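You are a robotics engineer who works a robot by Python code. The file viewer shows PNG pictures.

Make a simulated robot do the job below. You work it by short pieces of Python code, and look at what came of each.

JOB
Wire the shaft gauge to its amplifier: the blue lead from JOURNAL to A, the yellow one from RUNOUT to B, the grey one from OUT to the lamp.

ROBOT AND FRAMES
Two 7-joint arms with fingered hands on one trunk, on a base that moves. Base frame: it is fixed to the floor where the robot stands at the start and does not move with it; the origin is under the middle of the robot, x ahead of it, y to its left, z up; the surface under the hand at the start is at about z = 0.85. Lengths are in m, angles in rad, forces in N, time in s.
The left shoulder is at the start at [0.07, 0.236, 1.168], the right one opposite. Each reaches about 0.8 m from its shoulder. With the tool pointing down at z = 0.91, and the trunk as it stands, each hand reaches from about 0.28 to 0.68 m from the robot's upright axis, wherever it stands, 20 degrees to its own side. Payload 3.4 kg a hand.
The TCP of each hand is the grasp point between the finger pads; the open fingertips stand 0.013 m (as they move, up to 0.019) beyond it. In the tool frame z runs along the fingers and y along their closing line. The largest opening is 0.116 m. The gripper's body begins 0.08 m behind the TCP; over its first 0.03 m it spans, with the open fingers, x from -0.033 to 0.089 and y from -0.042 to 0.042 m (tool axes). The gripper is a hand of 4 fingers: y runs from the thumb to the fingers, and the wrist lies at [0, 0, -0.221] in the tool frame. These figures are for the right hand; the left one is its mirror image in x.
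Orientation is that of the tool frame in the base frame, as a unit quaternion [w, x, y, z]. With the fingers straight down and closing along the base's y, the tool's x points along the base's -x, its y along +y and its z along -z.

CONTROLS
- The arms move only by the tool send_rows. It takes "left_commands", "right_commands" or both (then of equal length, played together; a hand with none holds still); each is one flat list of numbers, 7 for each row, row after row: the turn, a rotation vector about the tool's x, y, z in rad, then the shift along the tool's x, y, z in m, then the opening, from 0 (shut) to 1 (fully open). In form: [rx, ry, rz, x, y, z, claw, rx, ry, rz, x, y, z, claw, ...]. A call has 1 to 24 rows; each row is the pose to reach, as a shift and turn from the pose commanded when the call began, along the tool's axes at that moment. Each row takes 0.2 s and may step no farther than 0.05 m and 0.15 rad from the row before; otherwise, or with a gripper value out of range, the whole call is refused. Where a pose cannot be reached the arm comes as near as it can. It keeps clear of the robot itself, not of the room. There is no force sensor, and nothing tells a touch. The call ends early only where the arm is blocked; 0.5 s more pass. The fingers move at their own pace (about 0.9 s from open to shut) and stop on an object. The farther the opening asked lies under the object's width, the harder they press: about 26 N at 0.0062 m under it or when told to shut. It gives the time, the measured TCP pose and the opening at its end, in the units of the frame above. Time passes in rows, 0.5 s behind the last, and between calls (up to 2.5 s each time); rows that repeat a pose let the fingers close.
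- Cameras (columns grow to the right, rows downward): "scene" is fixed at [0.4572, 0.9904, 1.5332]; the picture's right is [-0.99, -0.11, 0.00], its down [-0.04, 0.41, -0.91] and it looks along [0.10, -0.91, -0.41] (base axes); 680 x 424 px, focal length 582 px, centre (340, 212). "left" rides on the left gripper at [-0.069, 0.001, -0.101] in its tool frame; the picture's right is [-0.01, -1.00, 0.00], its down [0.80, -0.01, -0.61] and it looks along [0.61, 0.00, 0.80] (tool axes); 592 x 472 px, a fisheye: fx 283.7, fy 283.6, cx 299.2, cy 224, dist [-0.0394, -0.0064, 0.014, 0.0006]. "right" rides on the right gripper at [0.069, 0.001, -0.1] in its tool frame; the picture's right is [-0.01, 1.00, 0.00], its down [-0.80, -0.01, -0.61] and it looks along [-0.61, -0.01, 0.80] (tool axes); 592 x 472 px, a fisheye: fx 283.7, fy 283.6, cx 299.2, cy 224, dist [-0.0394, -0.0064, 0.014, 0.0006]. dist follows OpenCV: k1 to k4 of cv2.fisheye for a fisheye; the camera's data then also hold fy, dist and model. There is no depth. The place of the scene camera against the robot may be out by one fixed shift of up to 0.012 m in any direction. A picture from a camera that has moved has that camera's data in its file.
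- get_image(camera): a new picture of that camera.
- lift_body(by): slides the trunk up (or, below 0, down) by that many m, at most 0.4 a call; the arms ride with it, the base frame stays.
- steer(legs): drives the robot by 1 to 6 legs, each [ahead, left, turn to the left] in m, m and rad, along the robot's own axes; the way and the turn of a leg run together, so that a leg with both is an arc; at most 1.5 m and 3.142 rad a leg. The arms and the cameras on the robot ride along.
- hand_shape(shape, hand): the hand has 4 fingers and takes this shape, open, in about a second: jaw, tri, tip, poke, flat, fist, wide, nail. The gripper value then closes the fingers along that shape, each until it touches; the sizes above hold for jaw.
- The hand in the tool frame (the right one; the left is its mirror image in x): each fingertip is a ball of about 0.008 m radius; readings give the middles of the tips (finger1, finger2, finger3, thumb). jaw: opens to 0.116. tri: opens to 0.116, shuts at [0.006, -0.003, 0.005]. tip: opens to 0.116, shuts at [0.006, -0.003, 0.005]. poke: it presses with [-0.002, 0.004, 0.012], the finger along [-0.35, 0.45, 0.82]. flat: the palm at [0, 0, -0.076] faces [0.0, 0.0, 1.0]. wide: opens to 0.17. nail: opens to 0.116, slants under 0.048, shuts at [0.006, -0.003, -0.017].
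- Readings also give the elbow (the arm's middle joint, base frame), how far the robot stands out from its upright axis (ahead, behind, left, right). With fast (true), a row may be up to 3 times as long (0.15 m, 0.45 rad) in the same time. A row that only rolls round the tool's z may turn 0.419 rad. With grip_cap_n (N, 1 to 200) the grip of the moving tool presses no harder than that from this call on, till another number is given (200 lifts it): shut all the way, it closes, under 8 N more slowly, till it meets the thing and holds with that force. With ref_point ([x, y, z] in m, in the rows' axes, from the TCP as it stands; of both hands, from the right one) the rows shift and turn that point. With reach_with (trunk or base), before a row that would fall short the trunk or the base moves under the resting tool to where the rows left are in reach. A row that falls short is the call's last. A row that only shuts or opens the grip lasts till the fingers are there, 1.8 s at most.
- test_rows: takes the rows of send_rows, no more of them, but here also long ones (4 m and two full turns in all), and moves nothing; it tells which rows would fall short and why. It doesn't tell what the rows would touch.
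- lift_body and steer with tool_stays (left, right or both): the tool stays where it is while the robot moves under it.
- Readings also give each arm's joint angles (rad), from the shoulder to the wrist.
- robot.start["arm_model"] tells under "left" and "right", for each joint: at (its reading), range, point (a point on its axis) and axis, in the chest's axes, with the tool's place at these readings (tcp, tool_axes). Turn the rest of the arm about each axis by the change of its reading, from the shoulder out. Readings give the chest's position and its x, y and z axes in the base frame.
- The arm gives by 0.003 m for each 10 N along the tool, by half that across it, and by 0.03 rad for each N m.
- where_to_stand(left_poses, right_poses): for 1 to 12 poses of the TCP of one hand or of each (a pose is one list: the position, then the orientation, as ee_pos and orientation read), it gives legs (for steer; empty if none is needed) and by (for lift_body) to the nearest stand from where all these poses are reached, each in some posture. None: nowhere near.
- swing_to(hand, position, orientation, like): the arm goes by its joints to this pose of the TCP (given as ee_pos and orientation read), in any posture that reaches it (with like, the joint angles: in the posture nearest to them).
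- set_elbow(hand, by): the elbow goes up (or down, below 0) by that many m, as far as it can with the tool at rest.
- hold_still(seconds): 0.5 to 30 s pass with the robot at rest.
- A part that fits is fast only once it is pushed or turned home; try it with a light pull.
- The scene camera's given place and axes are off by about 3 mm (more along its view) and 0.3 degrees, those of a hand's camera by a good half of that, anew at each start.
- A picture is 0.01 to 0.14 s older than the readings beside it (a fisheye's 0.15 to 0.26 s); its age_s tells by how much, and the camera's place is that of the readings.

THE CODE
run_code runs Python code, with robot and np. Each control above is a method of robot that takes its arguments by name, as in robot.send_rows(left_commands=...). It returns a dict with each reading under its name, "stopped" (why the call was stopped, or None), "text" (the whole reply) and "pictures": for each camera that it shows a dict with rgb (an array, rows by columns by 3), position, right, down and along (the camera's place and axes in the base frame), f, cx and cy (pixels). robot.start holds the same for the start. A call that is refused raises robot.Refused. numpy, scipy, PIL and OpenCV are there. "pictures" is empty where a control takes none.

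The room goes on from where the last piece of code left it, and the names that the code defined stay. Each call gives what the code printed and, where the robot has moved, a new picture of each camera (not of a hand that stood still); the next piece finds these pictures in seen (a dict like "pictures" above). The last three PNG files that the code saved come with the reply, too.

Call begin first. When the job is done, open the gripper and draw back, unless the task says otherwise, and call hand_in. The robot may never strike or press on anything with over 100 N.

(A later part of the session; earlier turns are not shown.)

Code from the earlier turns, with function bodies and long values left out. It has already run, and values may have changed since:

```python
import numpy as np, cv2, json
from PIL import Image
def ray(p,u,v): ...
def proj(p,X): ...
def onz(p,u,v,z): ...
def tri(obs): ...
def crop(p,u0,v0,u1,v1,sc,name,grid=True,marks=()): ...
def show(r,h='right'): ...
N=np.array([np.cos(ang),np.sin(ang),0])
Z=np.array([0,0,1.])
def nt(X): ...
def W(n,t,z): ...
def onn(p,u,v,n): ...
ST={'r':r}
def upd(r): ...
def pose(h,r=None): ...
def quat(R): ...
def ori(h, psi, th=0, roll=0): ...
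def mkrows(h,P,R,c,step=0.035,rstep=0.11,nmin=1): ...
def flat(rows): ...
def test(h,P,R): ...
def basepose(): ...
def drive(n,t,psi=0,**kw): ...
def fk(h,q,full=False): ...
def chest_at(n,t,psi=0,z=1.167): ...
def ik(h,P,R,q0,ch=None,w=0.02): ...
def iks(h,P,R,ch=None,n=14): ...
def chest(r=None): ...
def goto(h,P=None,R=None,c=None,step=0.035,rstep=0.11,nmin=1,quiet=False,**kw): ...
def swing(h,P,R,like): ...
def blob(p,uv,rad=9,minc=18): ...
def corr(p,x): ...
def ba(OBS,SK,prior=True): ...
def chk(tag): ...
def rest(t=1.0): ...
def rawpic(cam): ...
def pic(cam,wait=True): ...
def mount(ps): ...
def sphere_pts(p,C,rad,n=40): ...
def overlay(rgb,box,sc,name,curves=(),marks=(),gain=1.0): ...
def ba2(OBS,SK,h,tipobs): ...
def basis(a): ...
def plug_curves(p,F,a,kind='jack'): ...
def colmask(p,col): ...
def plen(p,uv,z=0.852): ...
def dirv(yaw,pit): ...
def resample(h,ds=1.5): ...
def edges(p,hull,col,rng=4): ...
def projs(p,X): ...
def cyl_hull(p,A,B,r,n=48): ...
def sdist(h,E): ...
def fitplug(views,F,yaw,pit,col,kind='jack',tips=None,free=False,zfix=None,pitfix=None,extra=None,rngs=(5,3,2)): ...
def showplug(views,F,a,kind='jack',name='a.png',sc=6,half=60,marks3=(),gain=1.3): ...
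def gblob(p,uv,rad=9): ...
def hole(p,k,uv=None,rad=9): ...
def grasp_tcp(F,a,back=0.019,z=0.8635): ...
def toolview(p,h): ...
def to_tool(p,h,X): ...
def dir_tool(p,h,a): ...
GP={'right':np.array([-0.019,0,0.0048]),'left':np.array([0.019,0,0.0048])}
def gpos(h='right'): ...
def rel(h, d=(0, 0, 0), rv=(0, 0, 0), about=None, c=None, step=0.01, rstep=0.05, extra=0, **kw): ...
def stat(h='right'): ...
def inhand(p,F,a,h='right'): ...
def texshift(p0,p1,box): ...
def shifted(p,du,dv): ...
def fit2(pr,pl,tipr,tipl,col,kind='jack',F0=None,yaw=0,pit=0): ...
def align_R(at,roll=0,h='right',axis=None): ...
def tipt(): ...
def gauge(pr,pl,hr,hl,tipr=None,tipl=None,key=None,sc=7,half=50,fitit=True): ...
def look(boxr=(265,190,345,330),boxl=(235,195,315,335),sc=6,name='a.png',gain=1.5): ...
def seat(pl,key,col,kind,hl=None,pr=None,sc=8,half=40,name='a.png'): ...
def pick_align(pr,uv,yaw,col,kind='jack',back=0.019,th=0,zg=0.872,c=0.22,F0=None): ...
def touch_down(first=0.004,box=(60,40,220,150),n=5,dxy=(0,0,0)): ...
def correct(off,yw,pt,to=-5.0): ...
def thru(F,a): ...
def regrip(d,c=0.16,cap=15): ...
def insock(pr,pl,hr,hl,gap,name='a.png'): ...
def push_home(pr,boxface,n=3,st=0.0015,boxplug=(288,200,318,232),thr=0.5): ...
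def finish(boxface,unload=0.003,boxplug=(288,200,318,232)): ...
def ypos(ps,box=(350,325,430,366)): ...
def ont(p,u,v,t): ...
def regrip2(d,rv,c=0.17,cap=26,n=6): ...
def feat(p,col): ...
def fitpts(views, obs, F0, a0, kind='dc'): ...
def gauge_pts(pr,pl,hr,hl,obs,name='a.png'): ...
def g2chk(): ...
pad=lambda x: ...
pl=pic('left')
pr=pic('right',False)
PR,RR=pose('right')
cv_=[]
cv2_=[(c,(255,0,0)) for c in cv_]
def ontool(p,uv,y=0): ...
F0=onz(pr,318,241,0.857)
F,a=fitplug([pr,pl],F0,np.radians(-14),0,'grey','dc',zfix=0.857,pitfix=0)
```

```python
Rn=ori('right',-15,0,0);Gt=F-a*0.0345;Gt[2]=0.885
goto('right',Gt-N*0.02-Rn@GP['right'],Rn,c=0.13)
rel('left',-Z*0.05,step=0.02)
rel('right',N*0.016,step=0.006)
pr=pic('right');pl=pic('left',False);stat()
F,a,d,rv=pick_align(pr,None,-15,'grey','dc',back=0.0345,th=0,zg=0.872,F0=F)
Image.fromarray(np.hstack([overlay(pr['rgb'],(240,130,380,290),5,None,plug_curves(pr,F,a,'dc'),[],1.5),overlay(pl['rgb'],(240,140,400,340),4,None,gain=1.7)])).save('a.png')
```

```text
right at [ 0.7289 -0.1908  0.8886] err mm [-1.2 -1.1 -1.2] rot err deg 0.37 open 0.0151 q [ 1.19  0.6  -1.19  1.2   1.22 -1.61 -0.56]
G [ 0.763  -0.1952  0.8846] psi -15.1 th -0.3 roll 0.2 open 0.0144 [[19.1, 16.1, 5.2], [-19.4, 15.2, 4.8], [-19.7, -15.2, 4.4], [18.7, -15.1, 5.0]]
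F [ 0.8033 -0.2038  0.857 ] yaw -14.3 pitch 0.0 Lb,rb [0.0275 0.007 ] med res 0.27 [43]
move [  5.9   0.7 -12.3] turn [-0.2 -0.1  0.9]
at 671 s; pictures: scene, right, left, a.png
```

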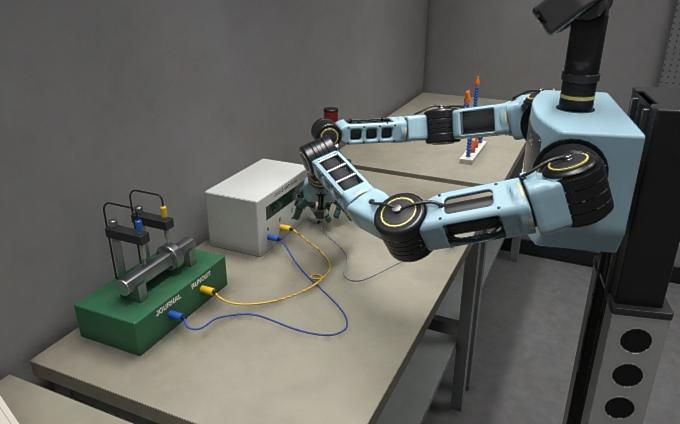

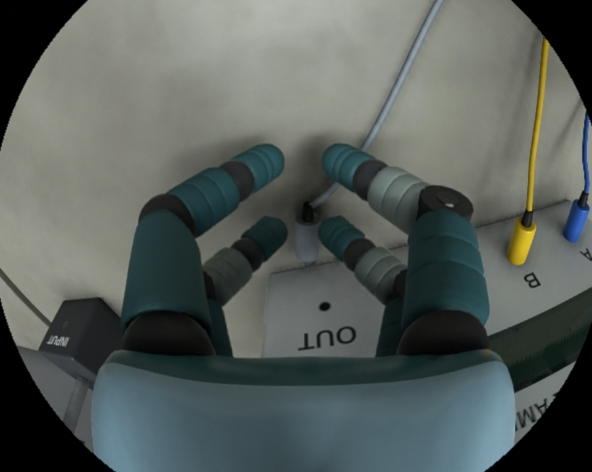

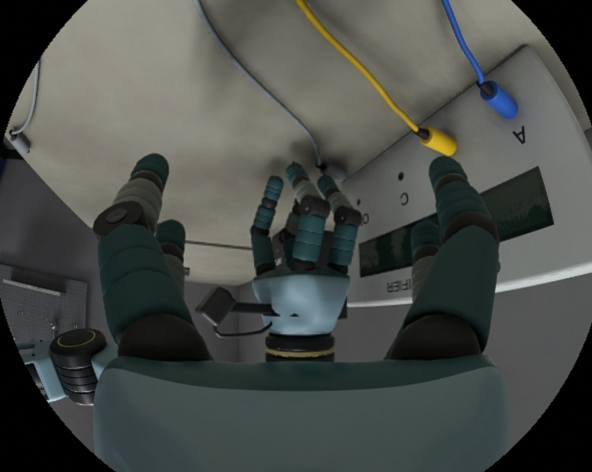

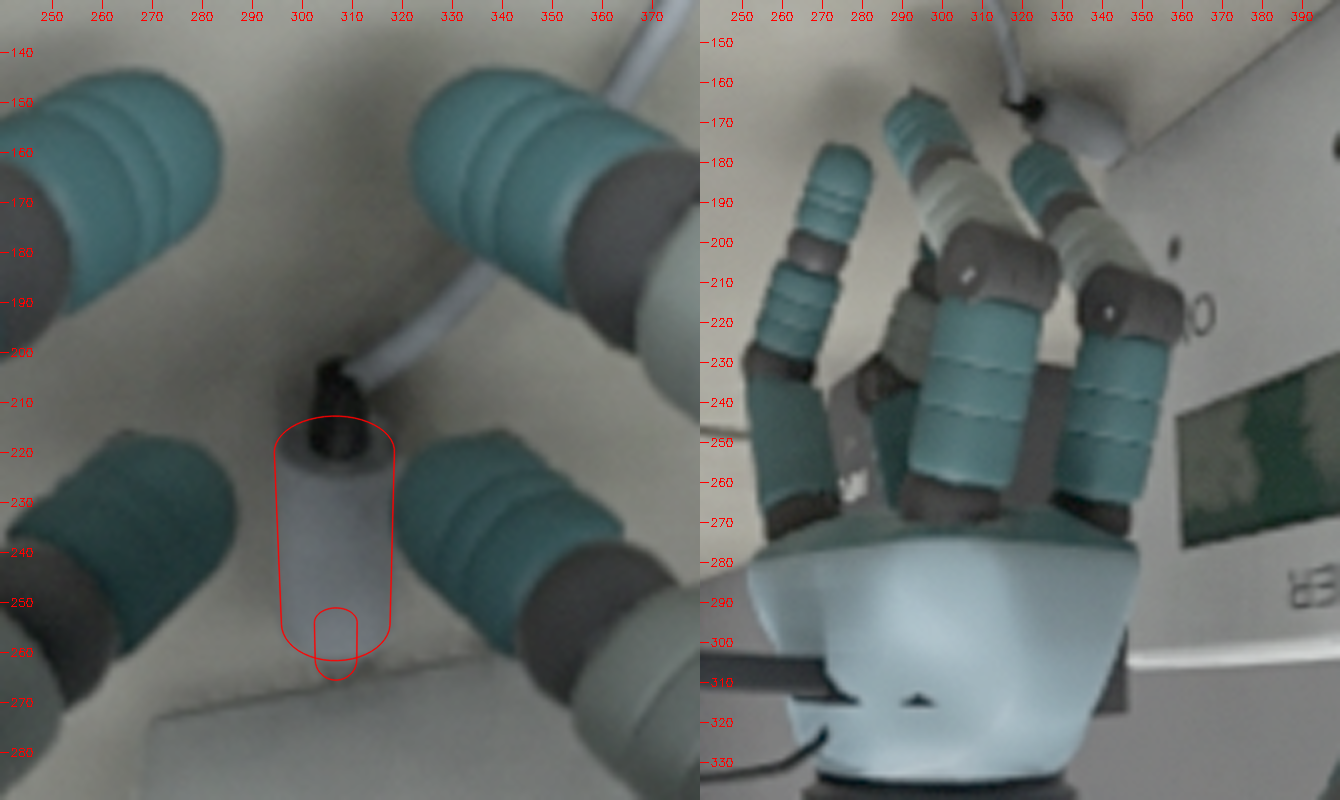

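```python
rel('right',d-N*0.0005,rv,step=0.005)
print(nt(gpos()))
rel('right',-Z*(gpos()[2]-0.8607),step=0.003)
pa=pic('right');stat()
rel('right',c=0.0,extra=3,grip_cap_n=2)
pr=pic('right');pl=pic('left',False);stat()
Image.fromarray(np.hstack([overlay(pa['rgb'],(250,130,360,290),5,None,gain=1.7),overlay(pr['rgb'],(250,130,360,290),5,None,gain=1.7),overlay(pl['rgb'],(260,120,370,280),5,None,gain=1.7)])).save('a.png')
```

```text
[ 0.7687 -0.1932  0.8716]
G [ 0.7677 -0.1936  0.8624] psi -14.2 th -0.1 roll -0.1 open 0.0144 [[19.1, 16.1, 5.2], [-19.4, 15.2, 4.8], [-19.7, -15.2, 4.4], [18.7, -15.1, 5.0]]
G [ 0.7697 -0.1942  0.8621] psi -14.2 th -0.1 roll -0.1 open 0.0003 [[18.5, 7.7, 6.2], [-19.3, 6.9, 5.4], [-18.9, -10.6, 5.0], [18.3, -3.8, 5.4]]
at 677 s; pictures: scene, right, a.png
```

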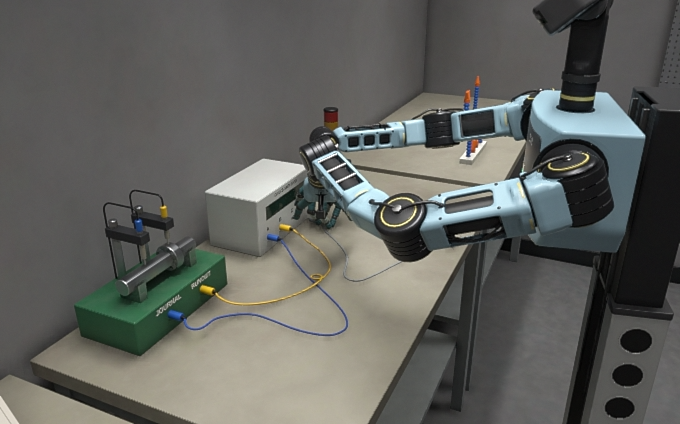

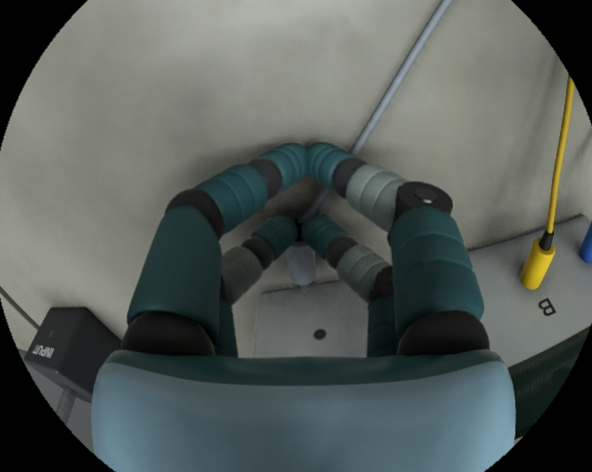

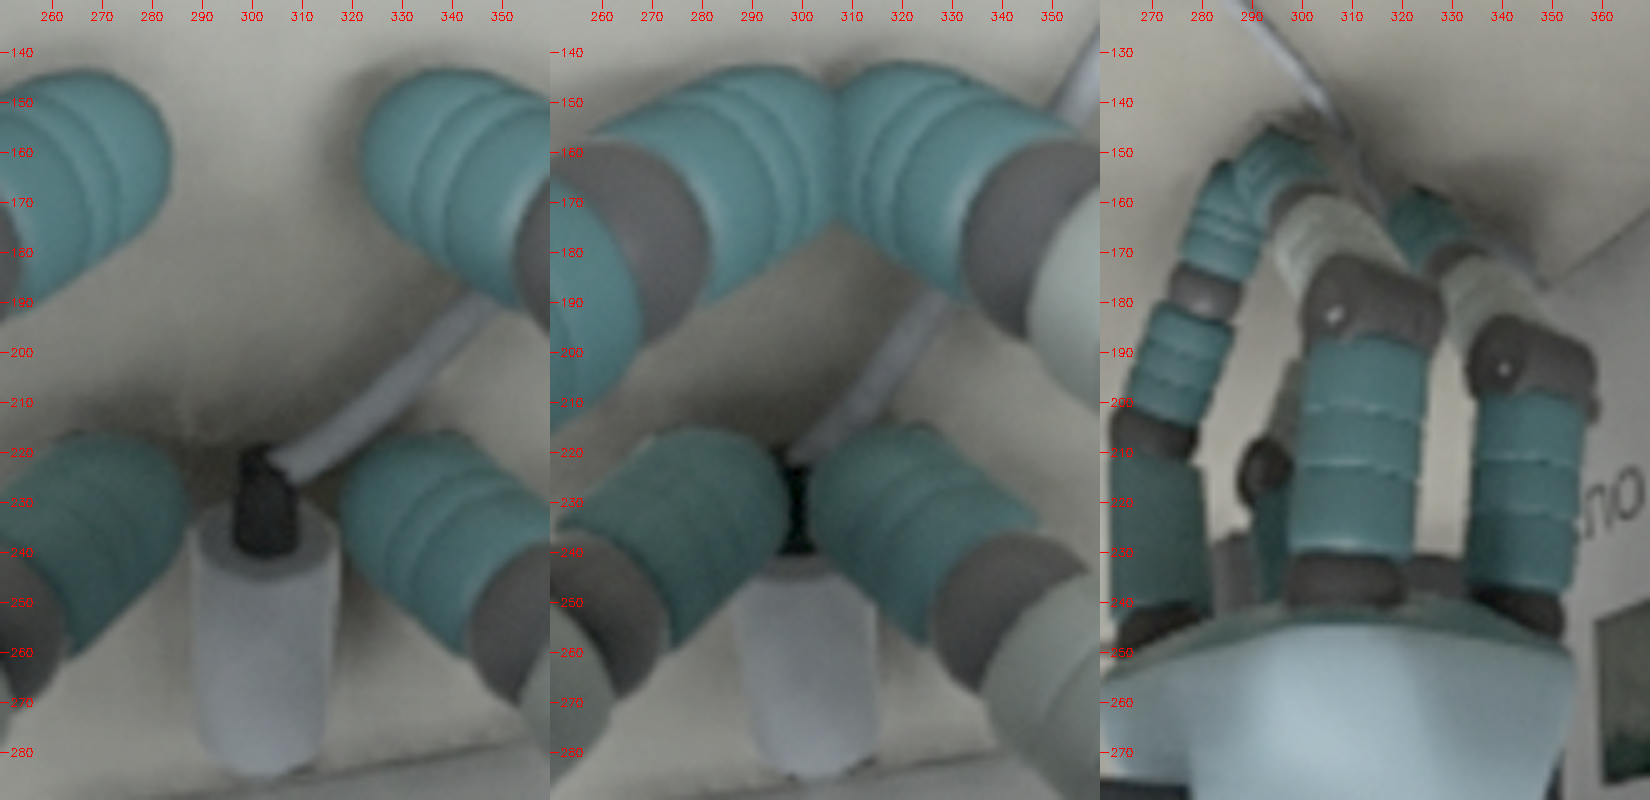

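```python
pl_g=pl
def g2chk(box=(8,128,38,156),c=(22,145)):
    p=pic('left');sh=texshift(pl_g,p,box)
    n=nt(onz(pl_g,c[0]+sh[0],c[1]+sh[1],0.857)) if sh is not None else None
    print('  g2 shift px',sh,n);return n
print(nt(onz(pl_g,22,145,0.857)))
rel('right',-Z*0.0015)
rel('right',-a*0.012,step=0.003)
p1=pic('right');print('held',texshift(pr,p1,(288,235,316,288)));g2chk()
rel('right',-a*0.025,step=0.004)
p2=pic('right');print('held',texshift(pr,p2,(288,235,316,288)));g2chk();stat()
Image.fromarray(np.hstack([overlay(p1['rgb'],(250,130,360,290),5,None,gain=1.7),overlay(p2['rgb'],(250,130,360,290),5,None,gain=1.7),overlay(pl_g['rgb'],(0,90,70,170),10,None,gain=1.7)])).save('a.png')
```

```text
[ 0.4121 -0.2311  0.857 ]
held [-0.01  0.69]
  g2 shift px [-0.05 -0.06] [ 0.4121 -0.2309  0.857 ]
held [1.25 1.17]
  g2 shift px [-0.06 -0.07] [ 0.4121 -0.2309  0.857 ]
G [ 0.7334 -0.1851  0.8601] psi -14.2 th 0.0 roll -0.1 open 0.0003 [[18.5, 7.7, 6.2], [-19.3, 6.9, 5.4], [-18.9, -10.6, 5.0], [18.3, -3.8, 5.4]]
at 687 s; pictures: scene, right, a.png
```

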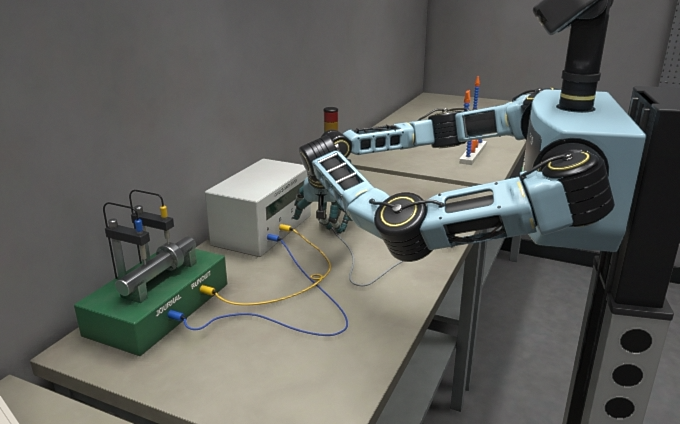

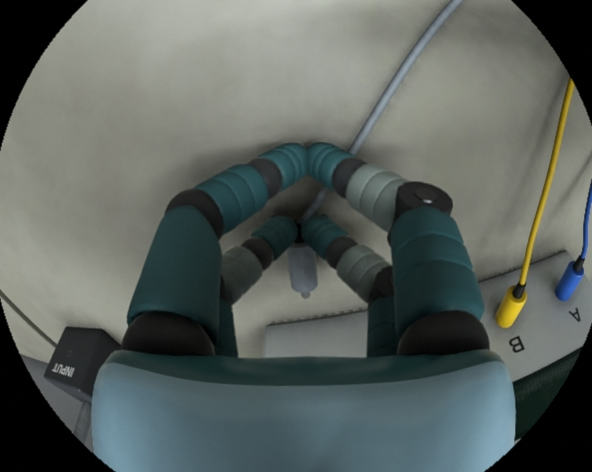

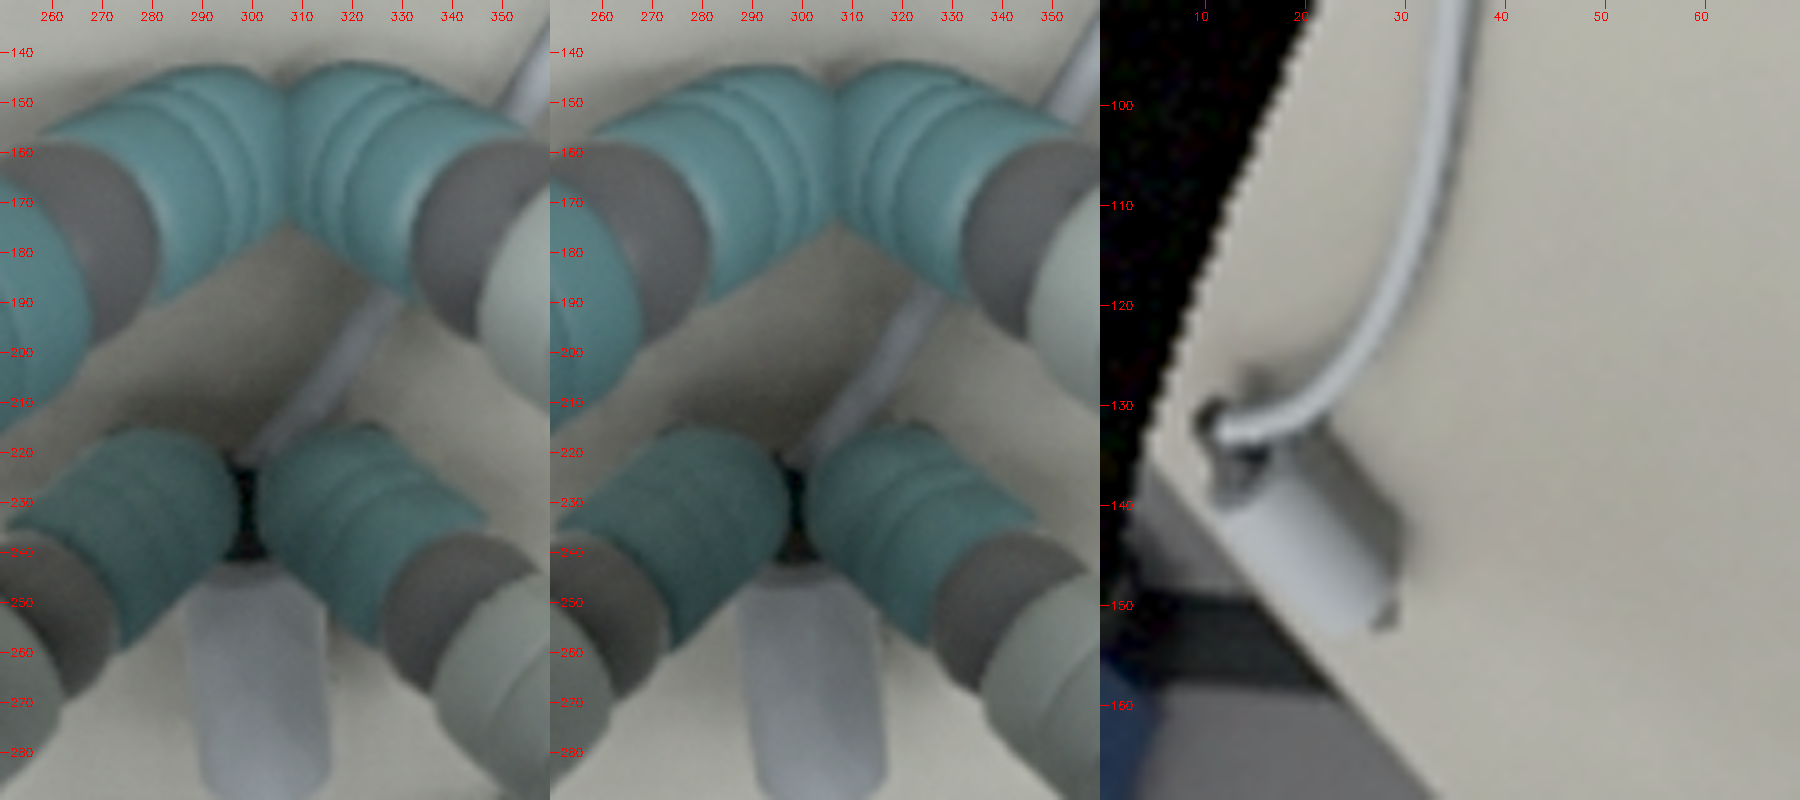

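```python
rel('right',c=0.19,extra=2)
rel('right',Z*0.012,step=0.006)
pr=pic('right')
F,a,d,rv=pick_align(pr,None,-12,'grey','dc',back=0.0205,th=-4,zg=0.868,F0=F-a*0.037)
showplug([pr],F,a,'dc',half=55,sc=7,name='a.png');stat()
```

```text
F [ 0.7673 -0.1912  0.857 ] yaw -10.2 pitch -0.0 Lb,rb [0.0275 0.007 ] med res 0.42 [63]
move [14.1 -4.1 -3. ] turn [1.  3.6 3.9]
G [ 0.734  -0.1836  0.8724] psi -14.2 th -0.1 roll -0.1 open 0.0225 [[19.5, 18.9, 5.4], [-19.2, 18.4, 3.7], [-18.7, -19.9, 4.6], [19.6, -18.8, 4.7]]
at 692 s; pictures: scene, right, a.png
```

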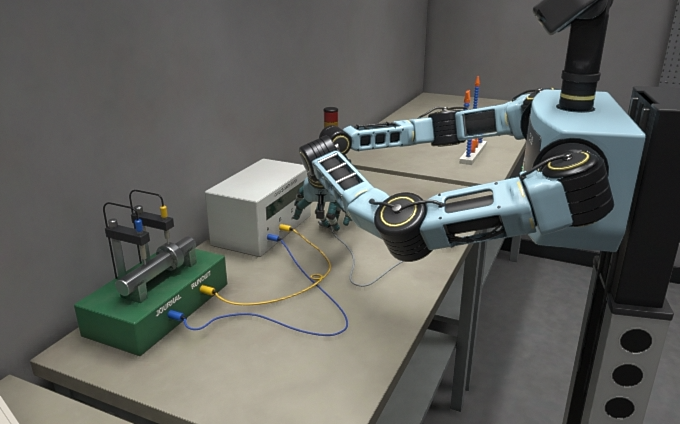

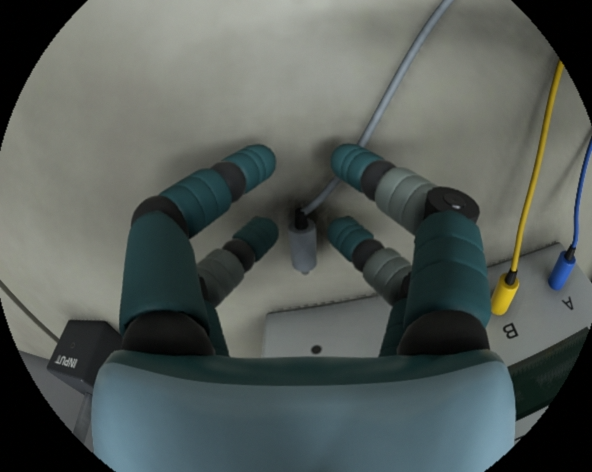

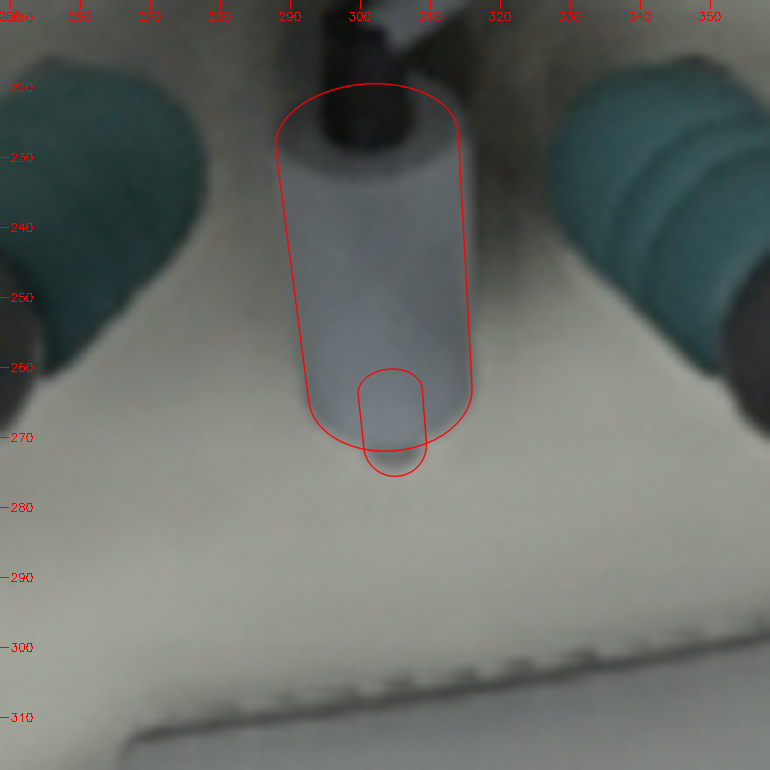

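```python
def tipd():
    t=np.array(ST['right_fingertips']);return np.round(np.linalg.norm(t[1]-t[2])*1000,1)
rel('right',d,rv,step=0.006)
print(nt(gpos()))
BOXT=(60,40,220,150)
rel('right',-Z*(gpos()[2]-0.8615),step=0.003);p0=pic('right')
BP=(286,196,320,275)
for i in range(4):
    rel('right',-Z*0.001);p1=pic('right');print('Gz %.4f'%gpos()[2],'plug',texshift(p0,p1,BP),'tip',texshift(p0,p1,(245,212,285,255)),texshift(p0,p1,(325,212,360,255)));p0=p1
stat()
Image.fromarray(overlay(p1['rgb'],(240,130,370,290),6,None,gain=1.8)).save('a.png')
```

```text
[ 0.7482 -0.188   0.869 ]
Gz 0.8616 plug [0.27 0.86] tip [-0.08  0.13] [-0.07  0.1 ]
Gz 0.8592 plug [-0.47  0.3 ] tip [-0.15  0.38] [0.05 0.04]
Gz 0.8594 plug [1.62 1.36] tip [-0.09 -0.02] [-0.02  0.01]
Gz 0.8592 plug [-0.27  0.02] tip [0.83 0.13] [ 0.03 -0.01]
G [ 0.7475 -0.1895  0.8592] psi -10.1 th -3.8 roll 0.1 open 0.0228 [[19.3, 18.8, 4.0], [-19.2, 18.4, 3.7], [-18.9, -19.8, 4.6], [19.6, -18.8, 4.7]]
at 701 s; pictures: scene, right, a.png
```

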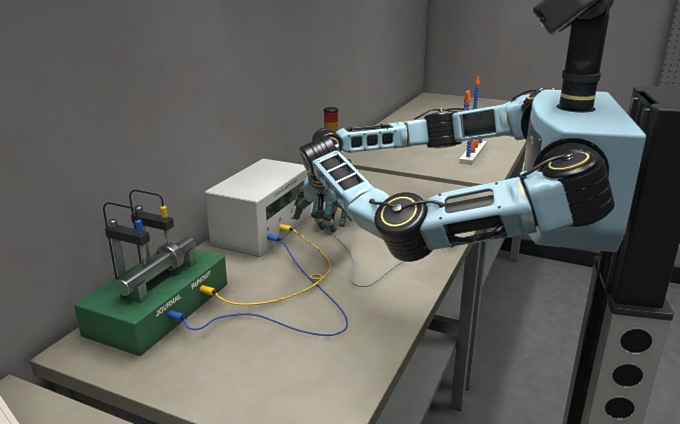

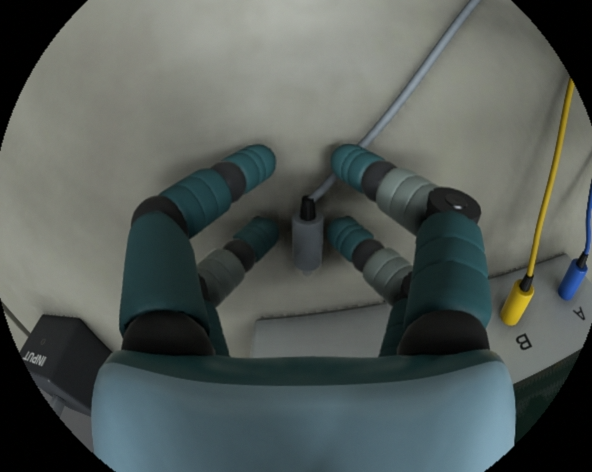

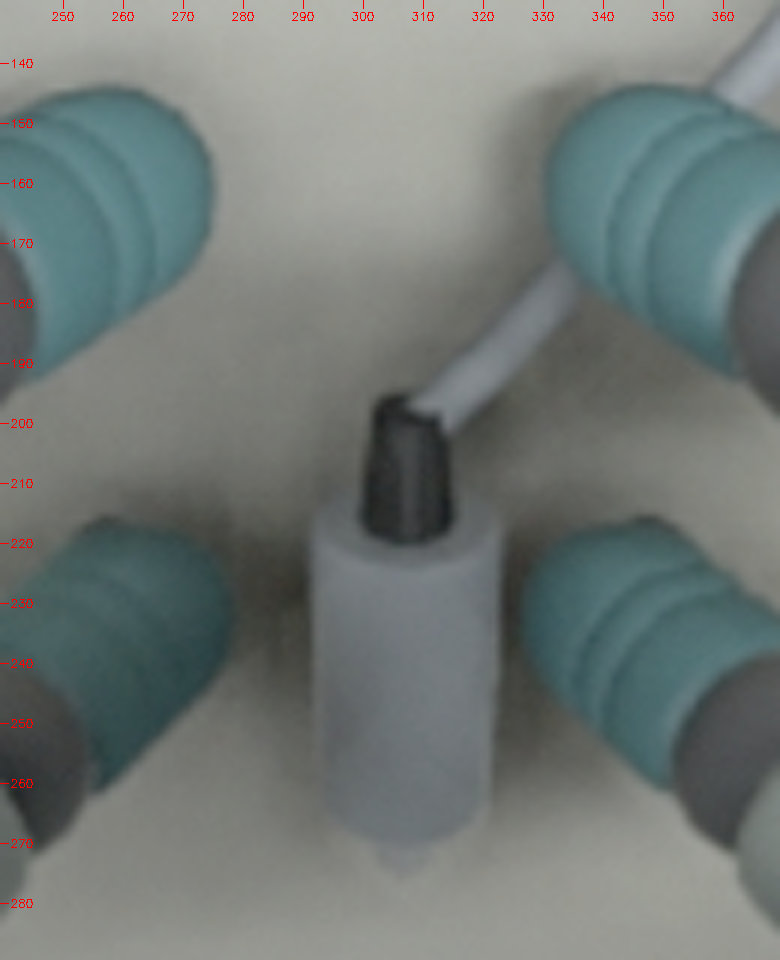

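```python
lft=np.cross(Z,a)
rel('right',Z*0.003);rel('right',lft*0.0017);rel('right',-Z*0.002)
pA=pic('right');stat()
rel('right',c=0.0,extra=4,grip_cap_n=2);pB=pic('right');stat();print('cap2',tipd(),texshift(pA,pB,(296,194,316,226)),texshift(pA,pB,(290,255,320,280)))
rel('right',-Z*0.001);pC=pic('right');stat();print('down',tipd(),texshift(pB,pC,(296,194,316,226)),texshift(pB,pC,(290,255,320,280)))
rel('right',c=0.0,extra=3,grip_cap_n=6);pD=pic('right');stat();print('cap6',tipd(),texshift(pC,pD,(296,194,316,226)),texshift(pC,pD,(290,255,320,280)))
Image.fromarray(np.hstack([overlay(p['rgb'],(270,185,340,285),6,None,gain=1.9) for p in (pA,pB,pC,pD)])).save('a.png')
```

```text
G [ 0.7482 -0.1865  0.8591] psi -10.0 th -3.7 roll 0.2 open 0.0224 [[18.6, 19.0, 4.9], [-19.2, 18.4, 3.7], [-18.7, -19.0, 3.8], [19.6, -18.8, 4.7]]
G [ 0.7473 -0.186   0.8595] psi -10.0 th -3.8 roll 0.2 open 0.0 [[19.3, 11.6, 5.0], [-18.7, 14.0, 5.4], [-19.4, -14.2, 4.9], [18.7, -3.0, 3.6]]
Traceback (most recent call last):
  File "code118", line 4, in <module>
    rel('right',c=0.0,extra=4,grip_cap_n=2);pB=pic('right');stat();print('cap2',tipd(),texshift(pA,pB,(296,194,316,226)),texshift(pA,pB,(290,255,320,280)))
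                                                                                ~~~~^^
  File "code117", line 2, in tipd
    t=np.array(ST['right_fingertips']);return np.round(np.linalg.norm(t[1]-t[2])*1000,1)
               ~~^^^^^^^^^^^^^^^^^^^^
KeyError: 'right_fingertips'
at 707 s; pictures: scene, right
```

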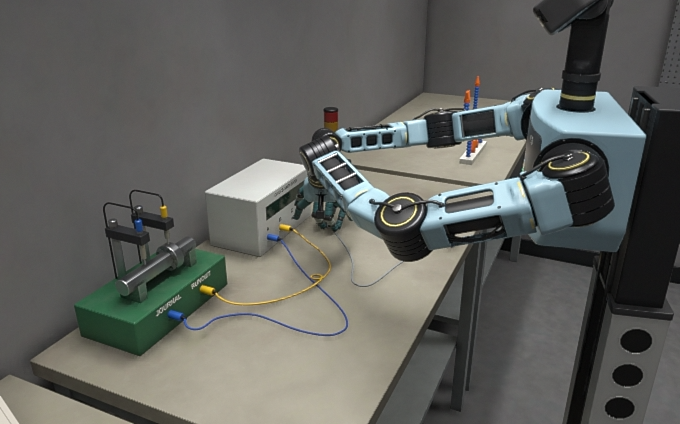

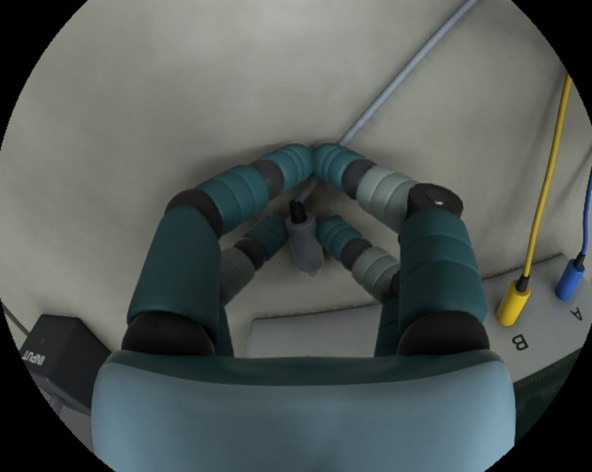

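```python
pB=pic('right')
Image.fromarray(np.hstack([overlay(p['rgb'],(250,130,370,290),6,None,gain=1.9) for p in (pA,pB)])).save('a.png')
```

```text
at 708 s; pictures: scene, a.png
```

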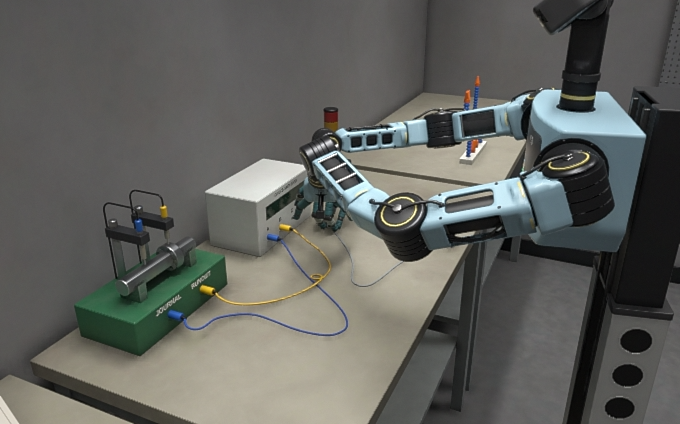

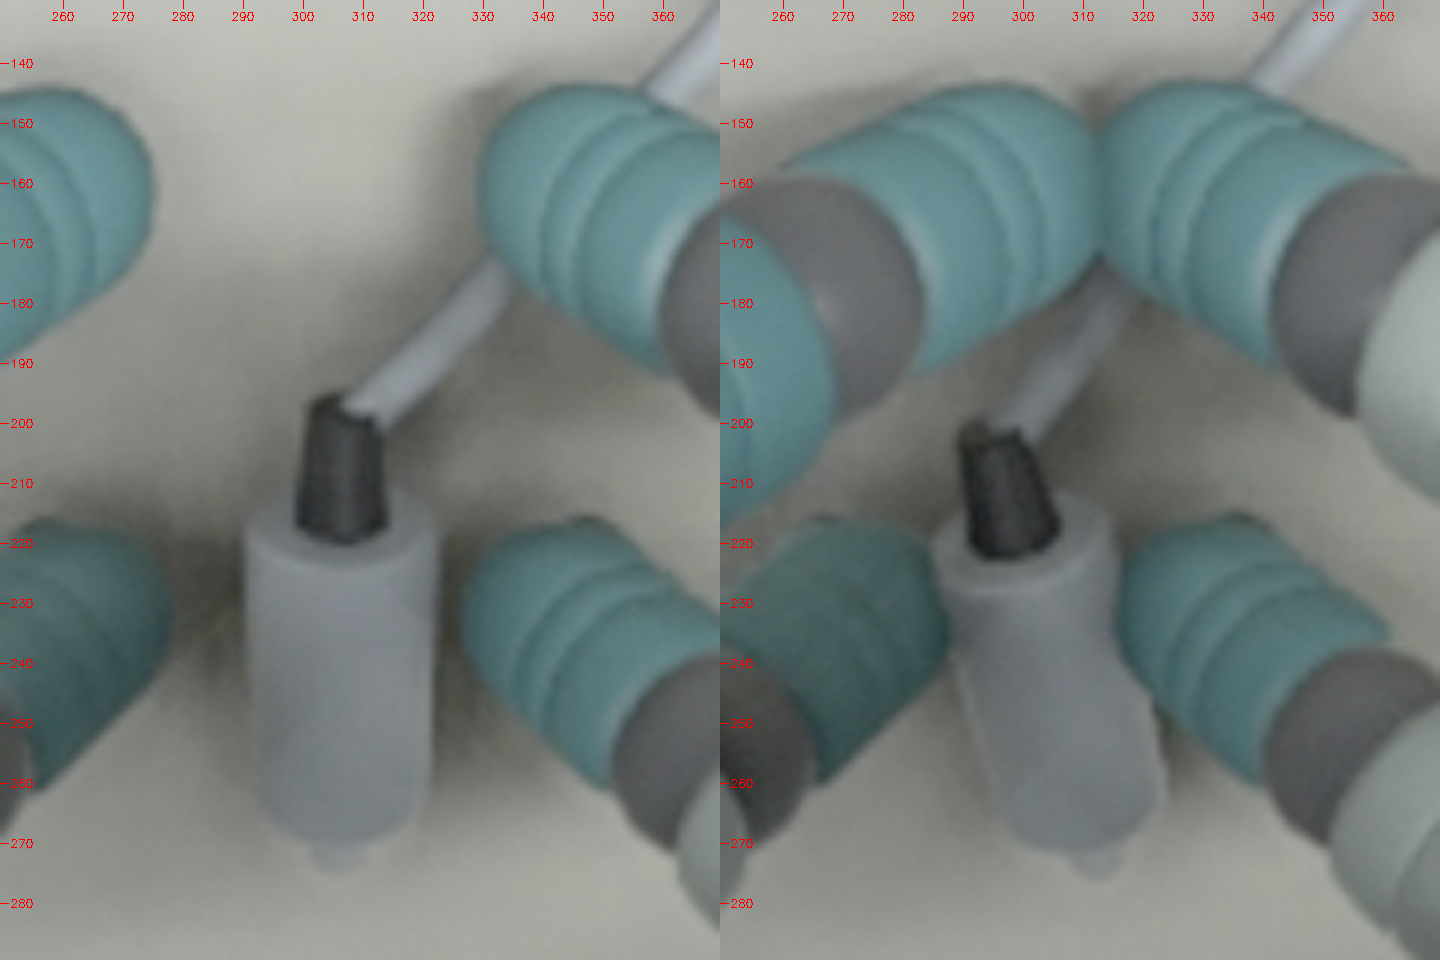

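```python
def tipd():
    t=np.array(ST['r']['right_fingertips']);return np.round(np.linalg.norm(t[1]-t[2])*1000,1)
rel('right',Z*0.0015,lft*np.radians(5))
rel('right',c=0.17,extra=2)
rel('right',Z*0.002)
pr=pic('right');stat()
F,a,d,rv=pick_align(pr,None,0,'grey','dc',back=0.020,th=-9,zg=0.863,F0=F)
showplug([pr],F,a,'dc',half=70,sc=6,name='a.png')
```

```text
G [ 0.7481 -0.1863  0.8616] psi -10.1 th -8.7 roll -0.1 open 0.0187 [[18.5, 18.3, 6.1], [-19.3, 18.6, 4.9], [-19.7, -17.9, 5.1], [19.3, -17.8, 4.8]]
F [ 0.7687 -0.1886  0.857 ] yaw -2.5 pitch -0.0 Lb,rb [0.0275 0.007 ] med res 0.45 [55]
move [ 1.5 -0.9  1.8] turn [0.3 0.1 7.6]
at 712 s; pictures: scene, right, a.png
```

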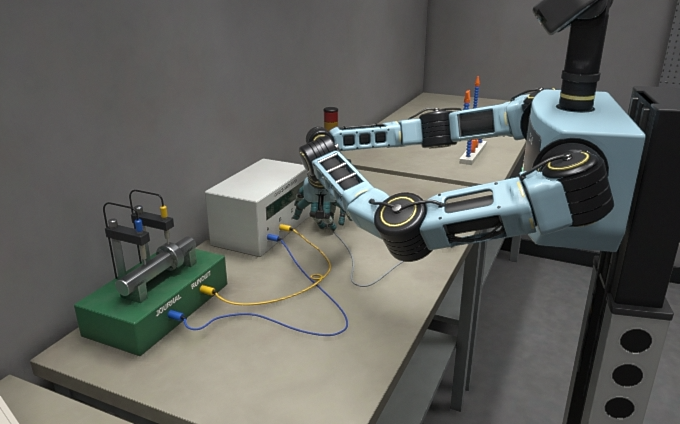

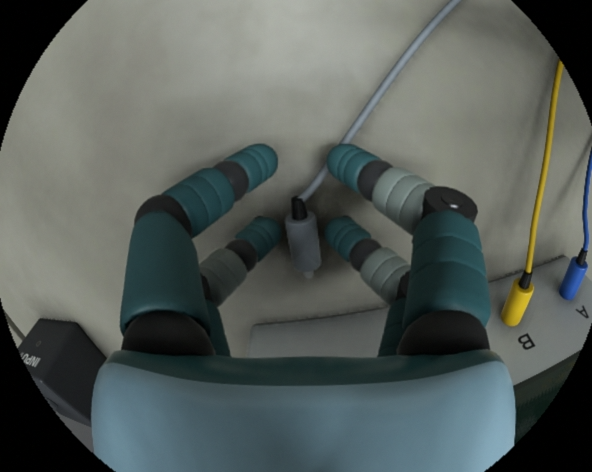

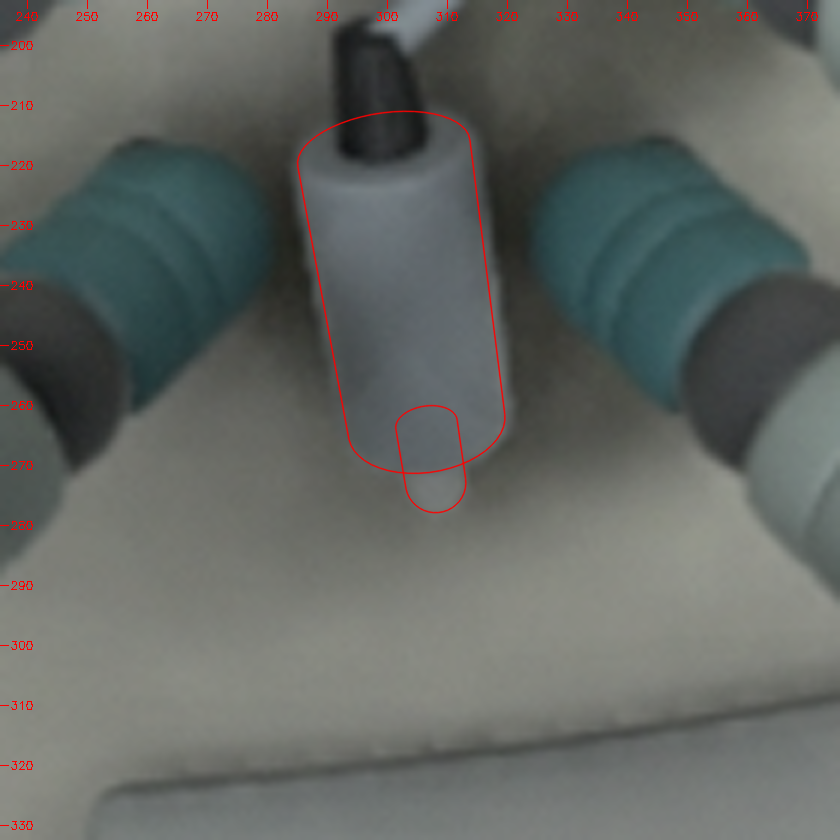

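```python
rel('right',d,rv,step=0.004)
lft=np.cross(Z,a)
rel('right',-Z*(gpos()[2]-0.8582),step=0.002)
pA=pic('right');stat()
B1=(292,192,316,226);B2=(290,255,320,282)
rel('right',c=0.0,extra=4,grip_cap_n=2);pB=pic('right');stat();print('cap2',tipd(),texshift(pA,pB,B1),texshift(pA,pB,B2))
rel('right',c=0.0,extra=3,grip_cap_n=5);pC=pic('right');stat();print('cap5',tipd(),texshift(pB,pC,B1),texshift(pB,pC,B2))
Image.fromarray(np.hstack([overlay(p['rgb'],(265,140,345,285),6,None,gain=1.9) for p in (pA,pB,pC)])).save('a.png')
```

```text
G [ 0.7507 -0.1881  0.8592] psi -2.4 th -8.8 roll 0.1 open 0.0188 [[18.5, 18.3, 6.1], [-19.3, 18.6, 4.9], [-19.7, -17.9, 5.1], [19.3, -17.8, 4.8]]
G [ 0.7507 -0.1878  0.8593] psi -2.4 th -8.8 roll 0.3 open 0.0019 [[19.1, 7.6, 3.7], [-19.2, 13.7, 5.1], [-19.3, -14.0, 4.9], [20.0, -5.0, 4.2]]
cap2 27.7 [-0.29 -0.62] [-0.16 -0.98]
G [ 0.7507 -0.1879  0.8593] psi -2.4 th -8.8 roll 0.3 open 0.0012 [[19.1, 7.6, 3.7], [-19.1, 12.6, 5.5], [-19.3, -12.8, 5.2], [19.5, -4.0, 4.2]]
cap5 25.4 [ 0.54 -0.15] [ 0.69 -0.45]
at 719 s; pictures: scene, right, a.png
```

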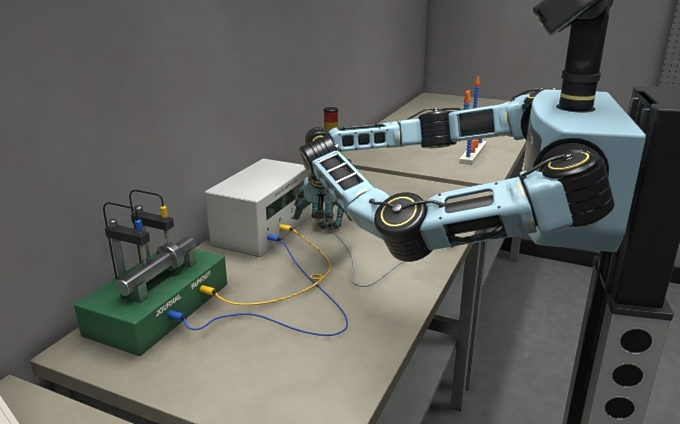

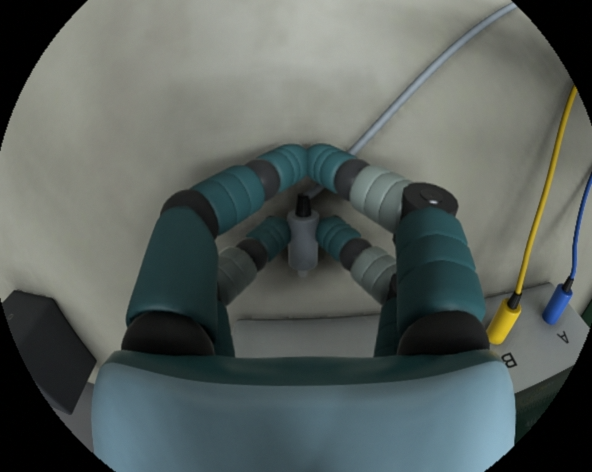

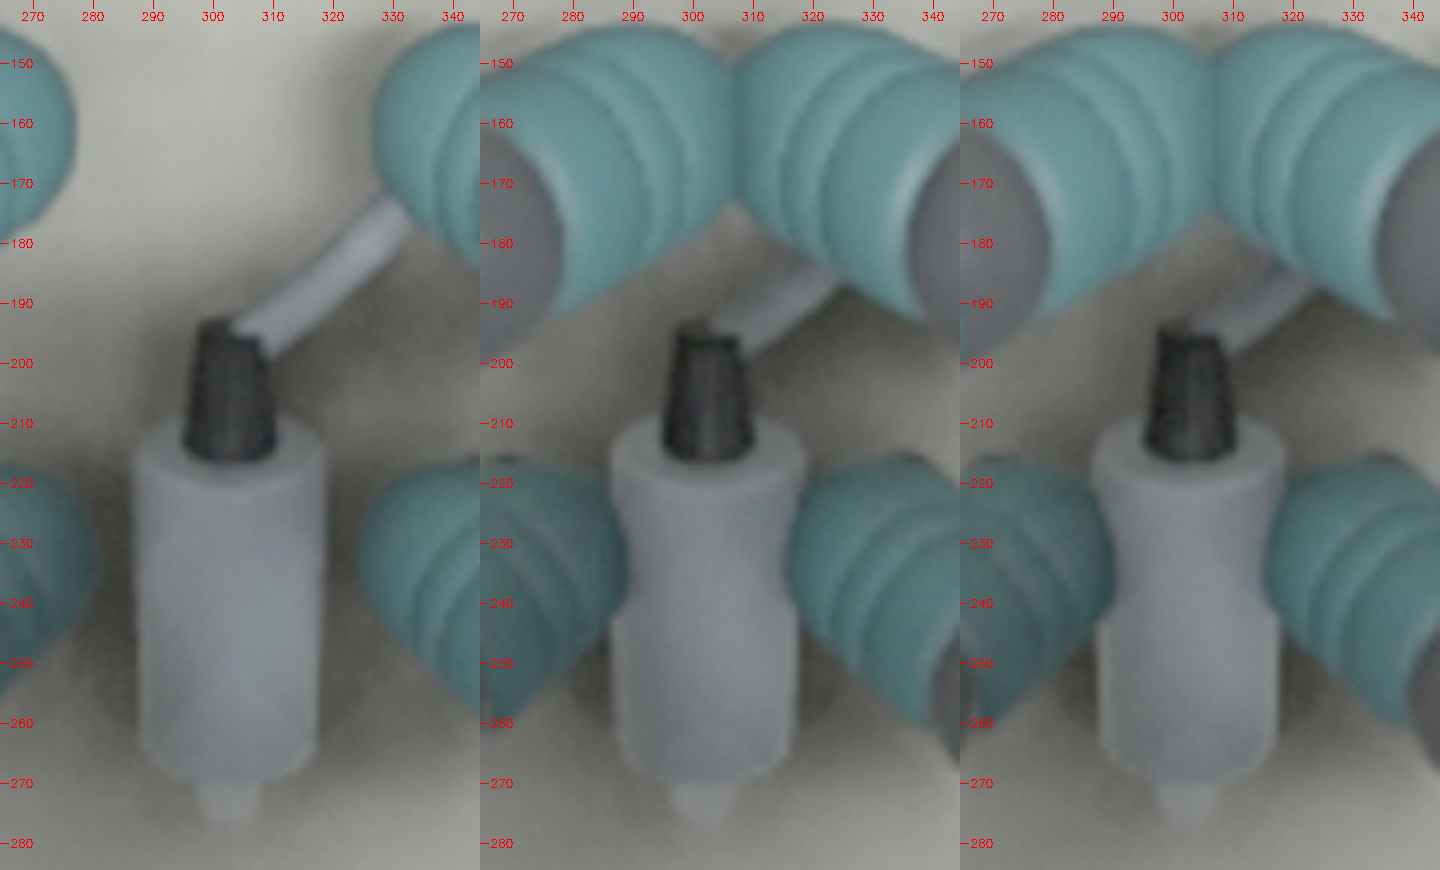

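```python
rel('right',c=0.0,extra=3,grip_cap_n=1)
rel('right',(0,0,0),-lft*np.radians(7.8),rstep=0.03)
pD=pic('right');stat();print('rot',tipd(),texshift(pC,pD,B1),texshift(pC,pD,B2))
rel('right',-Z*0.001)
pE=pic('right');stat();print('down',tipd(),texshift(pD,pE,B1),texshift(pD,pE,B2))
Fx,ax=fitplug([pE],F,np.radians(-2.5),0,'grey','dc',zfix=0.857,pitfix=0);inhand(pE,Fx,ax)
Image.fromarray(np.hstack([overlay(p['rgb'],(265,140,345,285),6,None,cv,[],1.9) for p,cv in ((pC,[]),(pD,[]),(pE,plug_curves(pE,Fx,ax,'dc')))])).save('a.png')
```

```text
G [ 0.7488 -0.1877  0.8597] psi -2.4 th -1.2 roll 0.6 open 0.0007 [[18.9, 9.1, 4.7], [-19.6, 14.5, 5.1], [-19.3, -12.8, 5.2], [19.8, -5.0, 4.7]]
rot 27.3 [-0.41  2.94] [ 17.76 -11.68]
G [ 0.7488 -0.1877  0.8595] psi -2.6 th -0.7 roll 0.2 open 0.0008 [[18.9, 9.1, 4.7], [-19.6, 14.5, 5.1], [-19.3, -12.8, 5.2], [19.8, -5.0, 4.7]]
down 27.3 [-0.07  0.24] [0.04 0.13]
F [ 0.7671 -0.1883  0.857 ] yaw -6.6 pitch -0.0 Lb,rb [0.0275 0.007 ] med res 0.33 [28]
  pinch is 19.7 mm behind front; axis off the pinch (tool)  [-0.1  0.9  1.6] axis in tool [-0.9973 -0.0718 -0.0163]
at 724 s; pictures: scene, right, a.png
```

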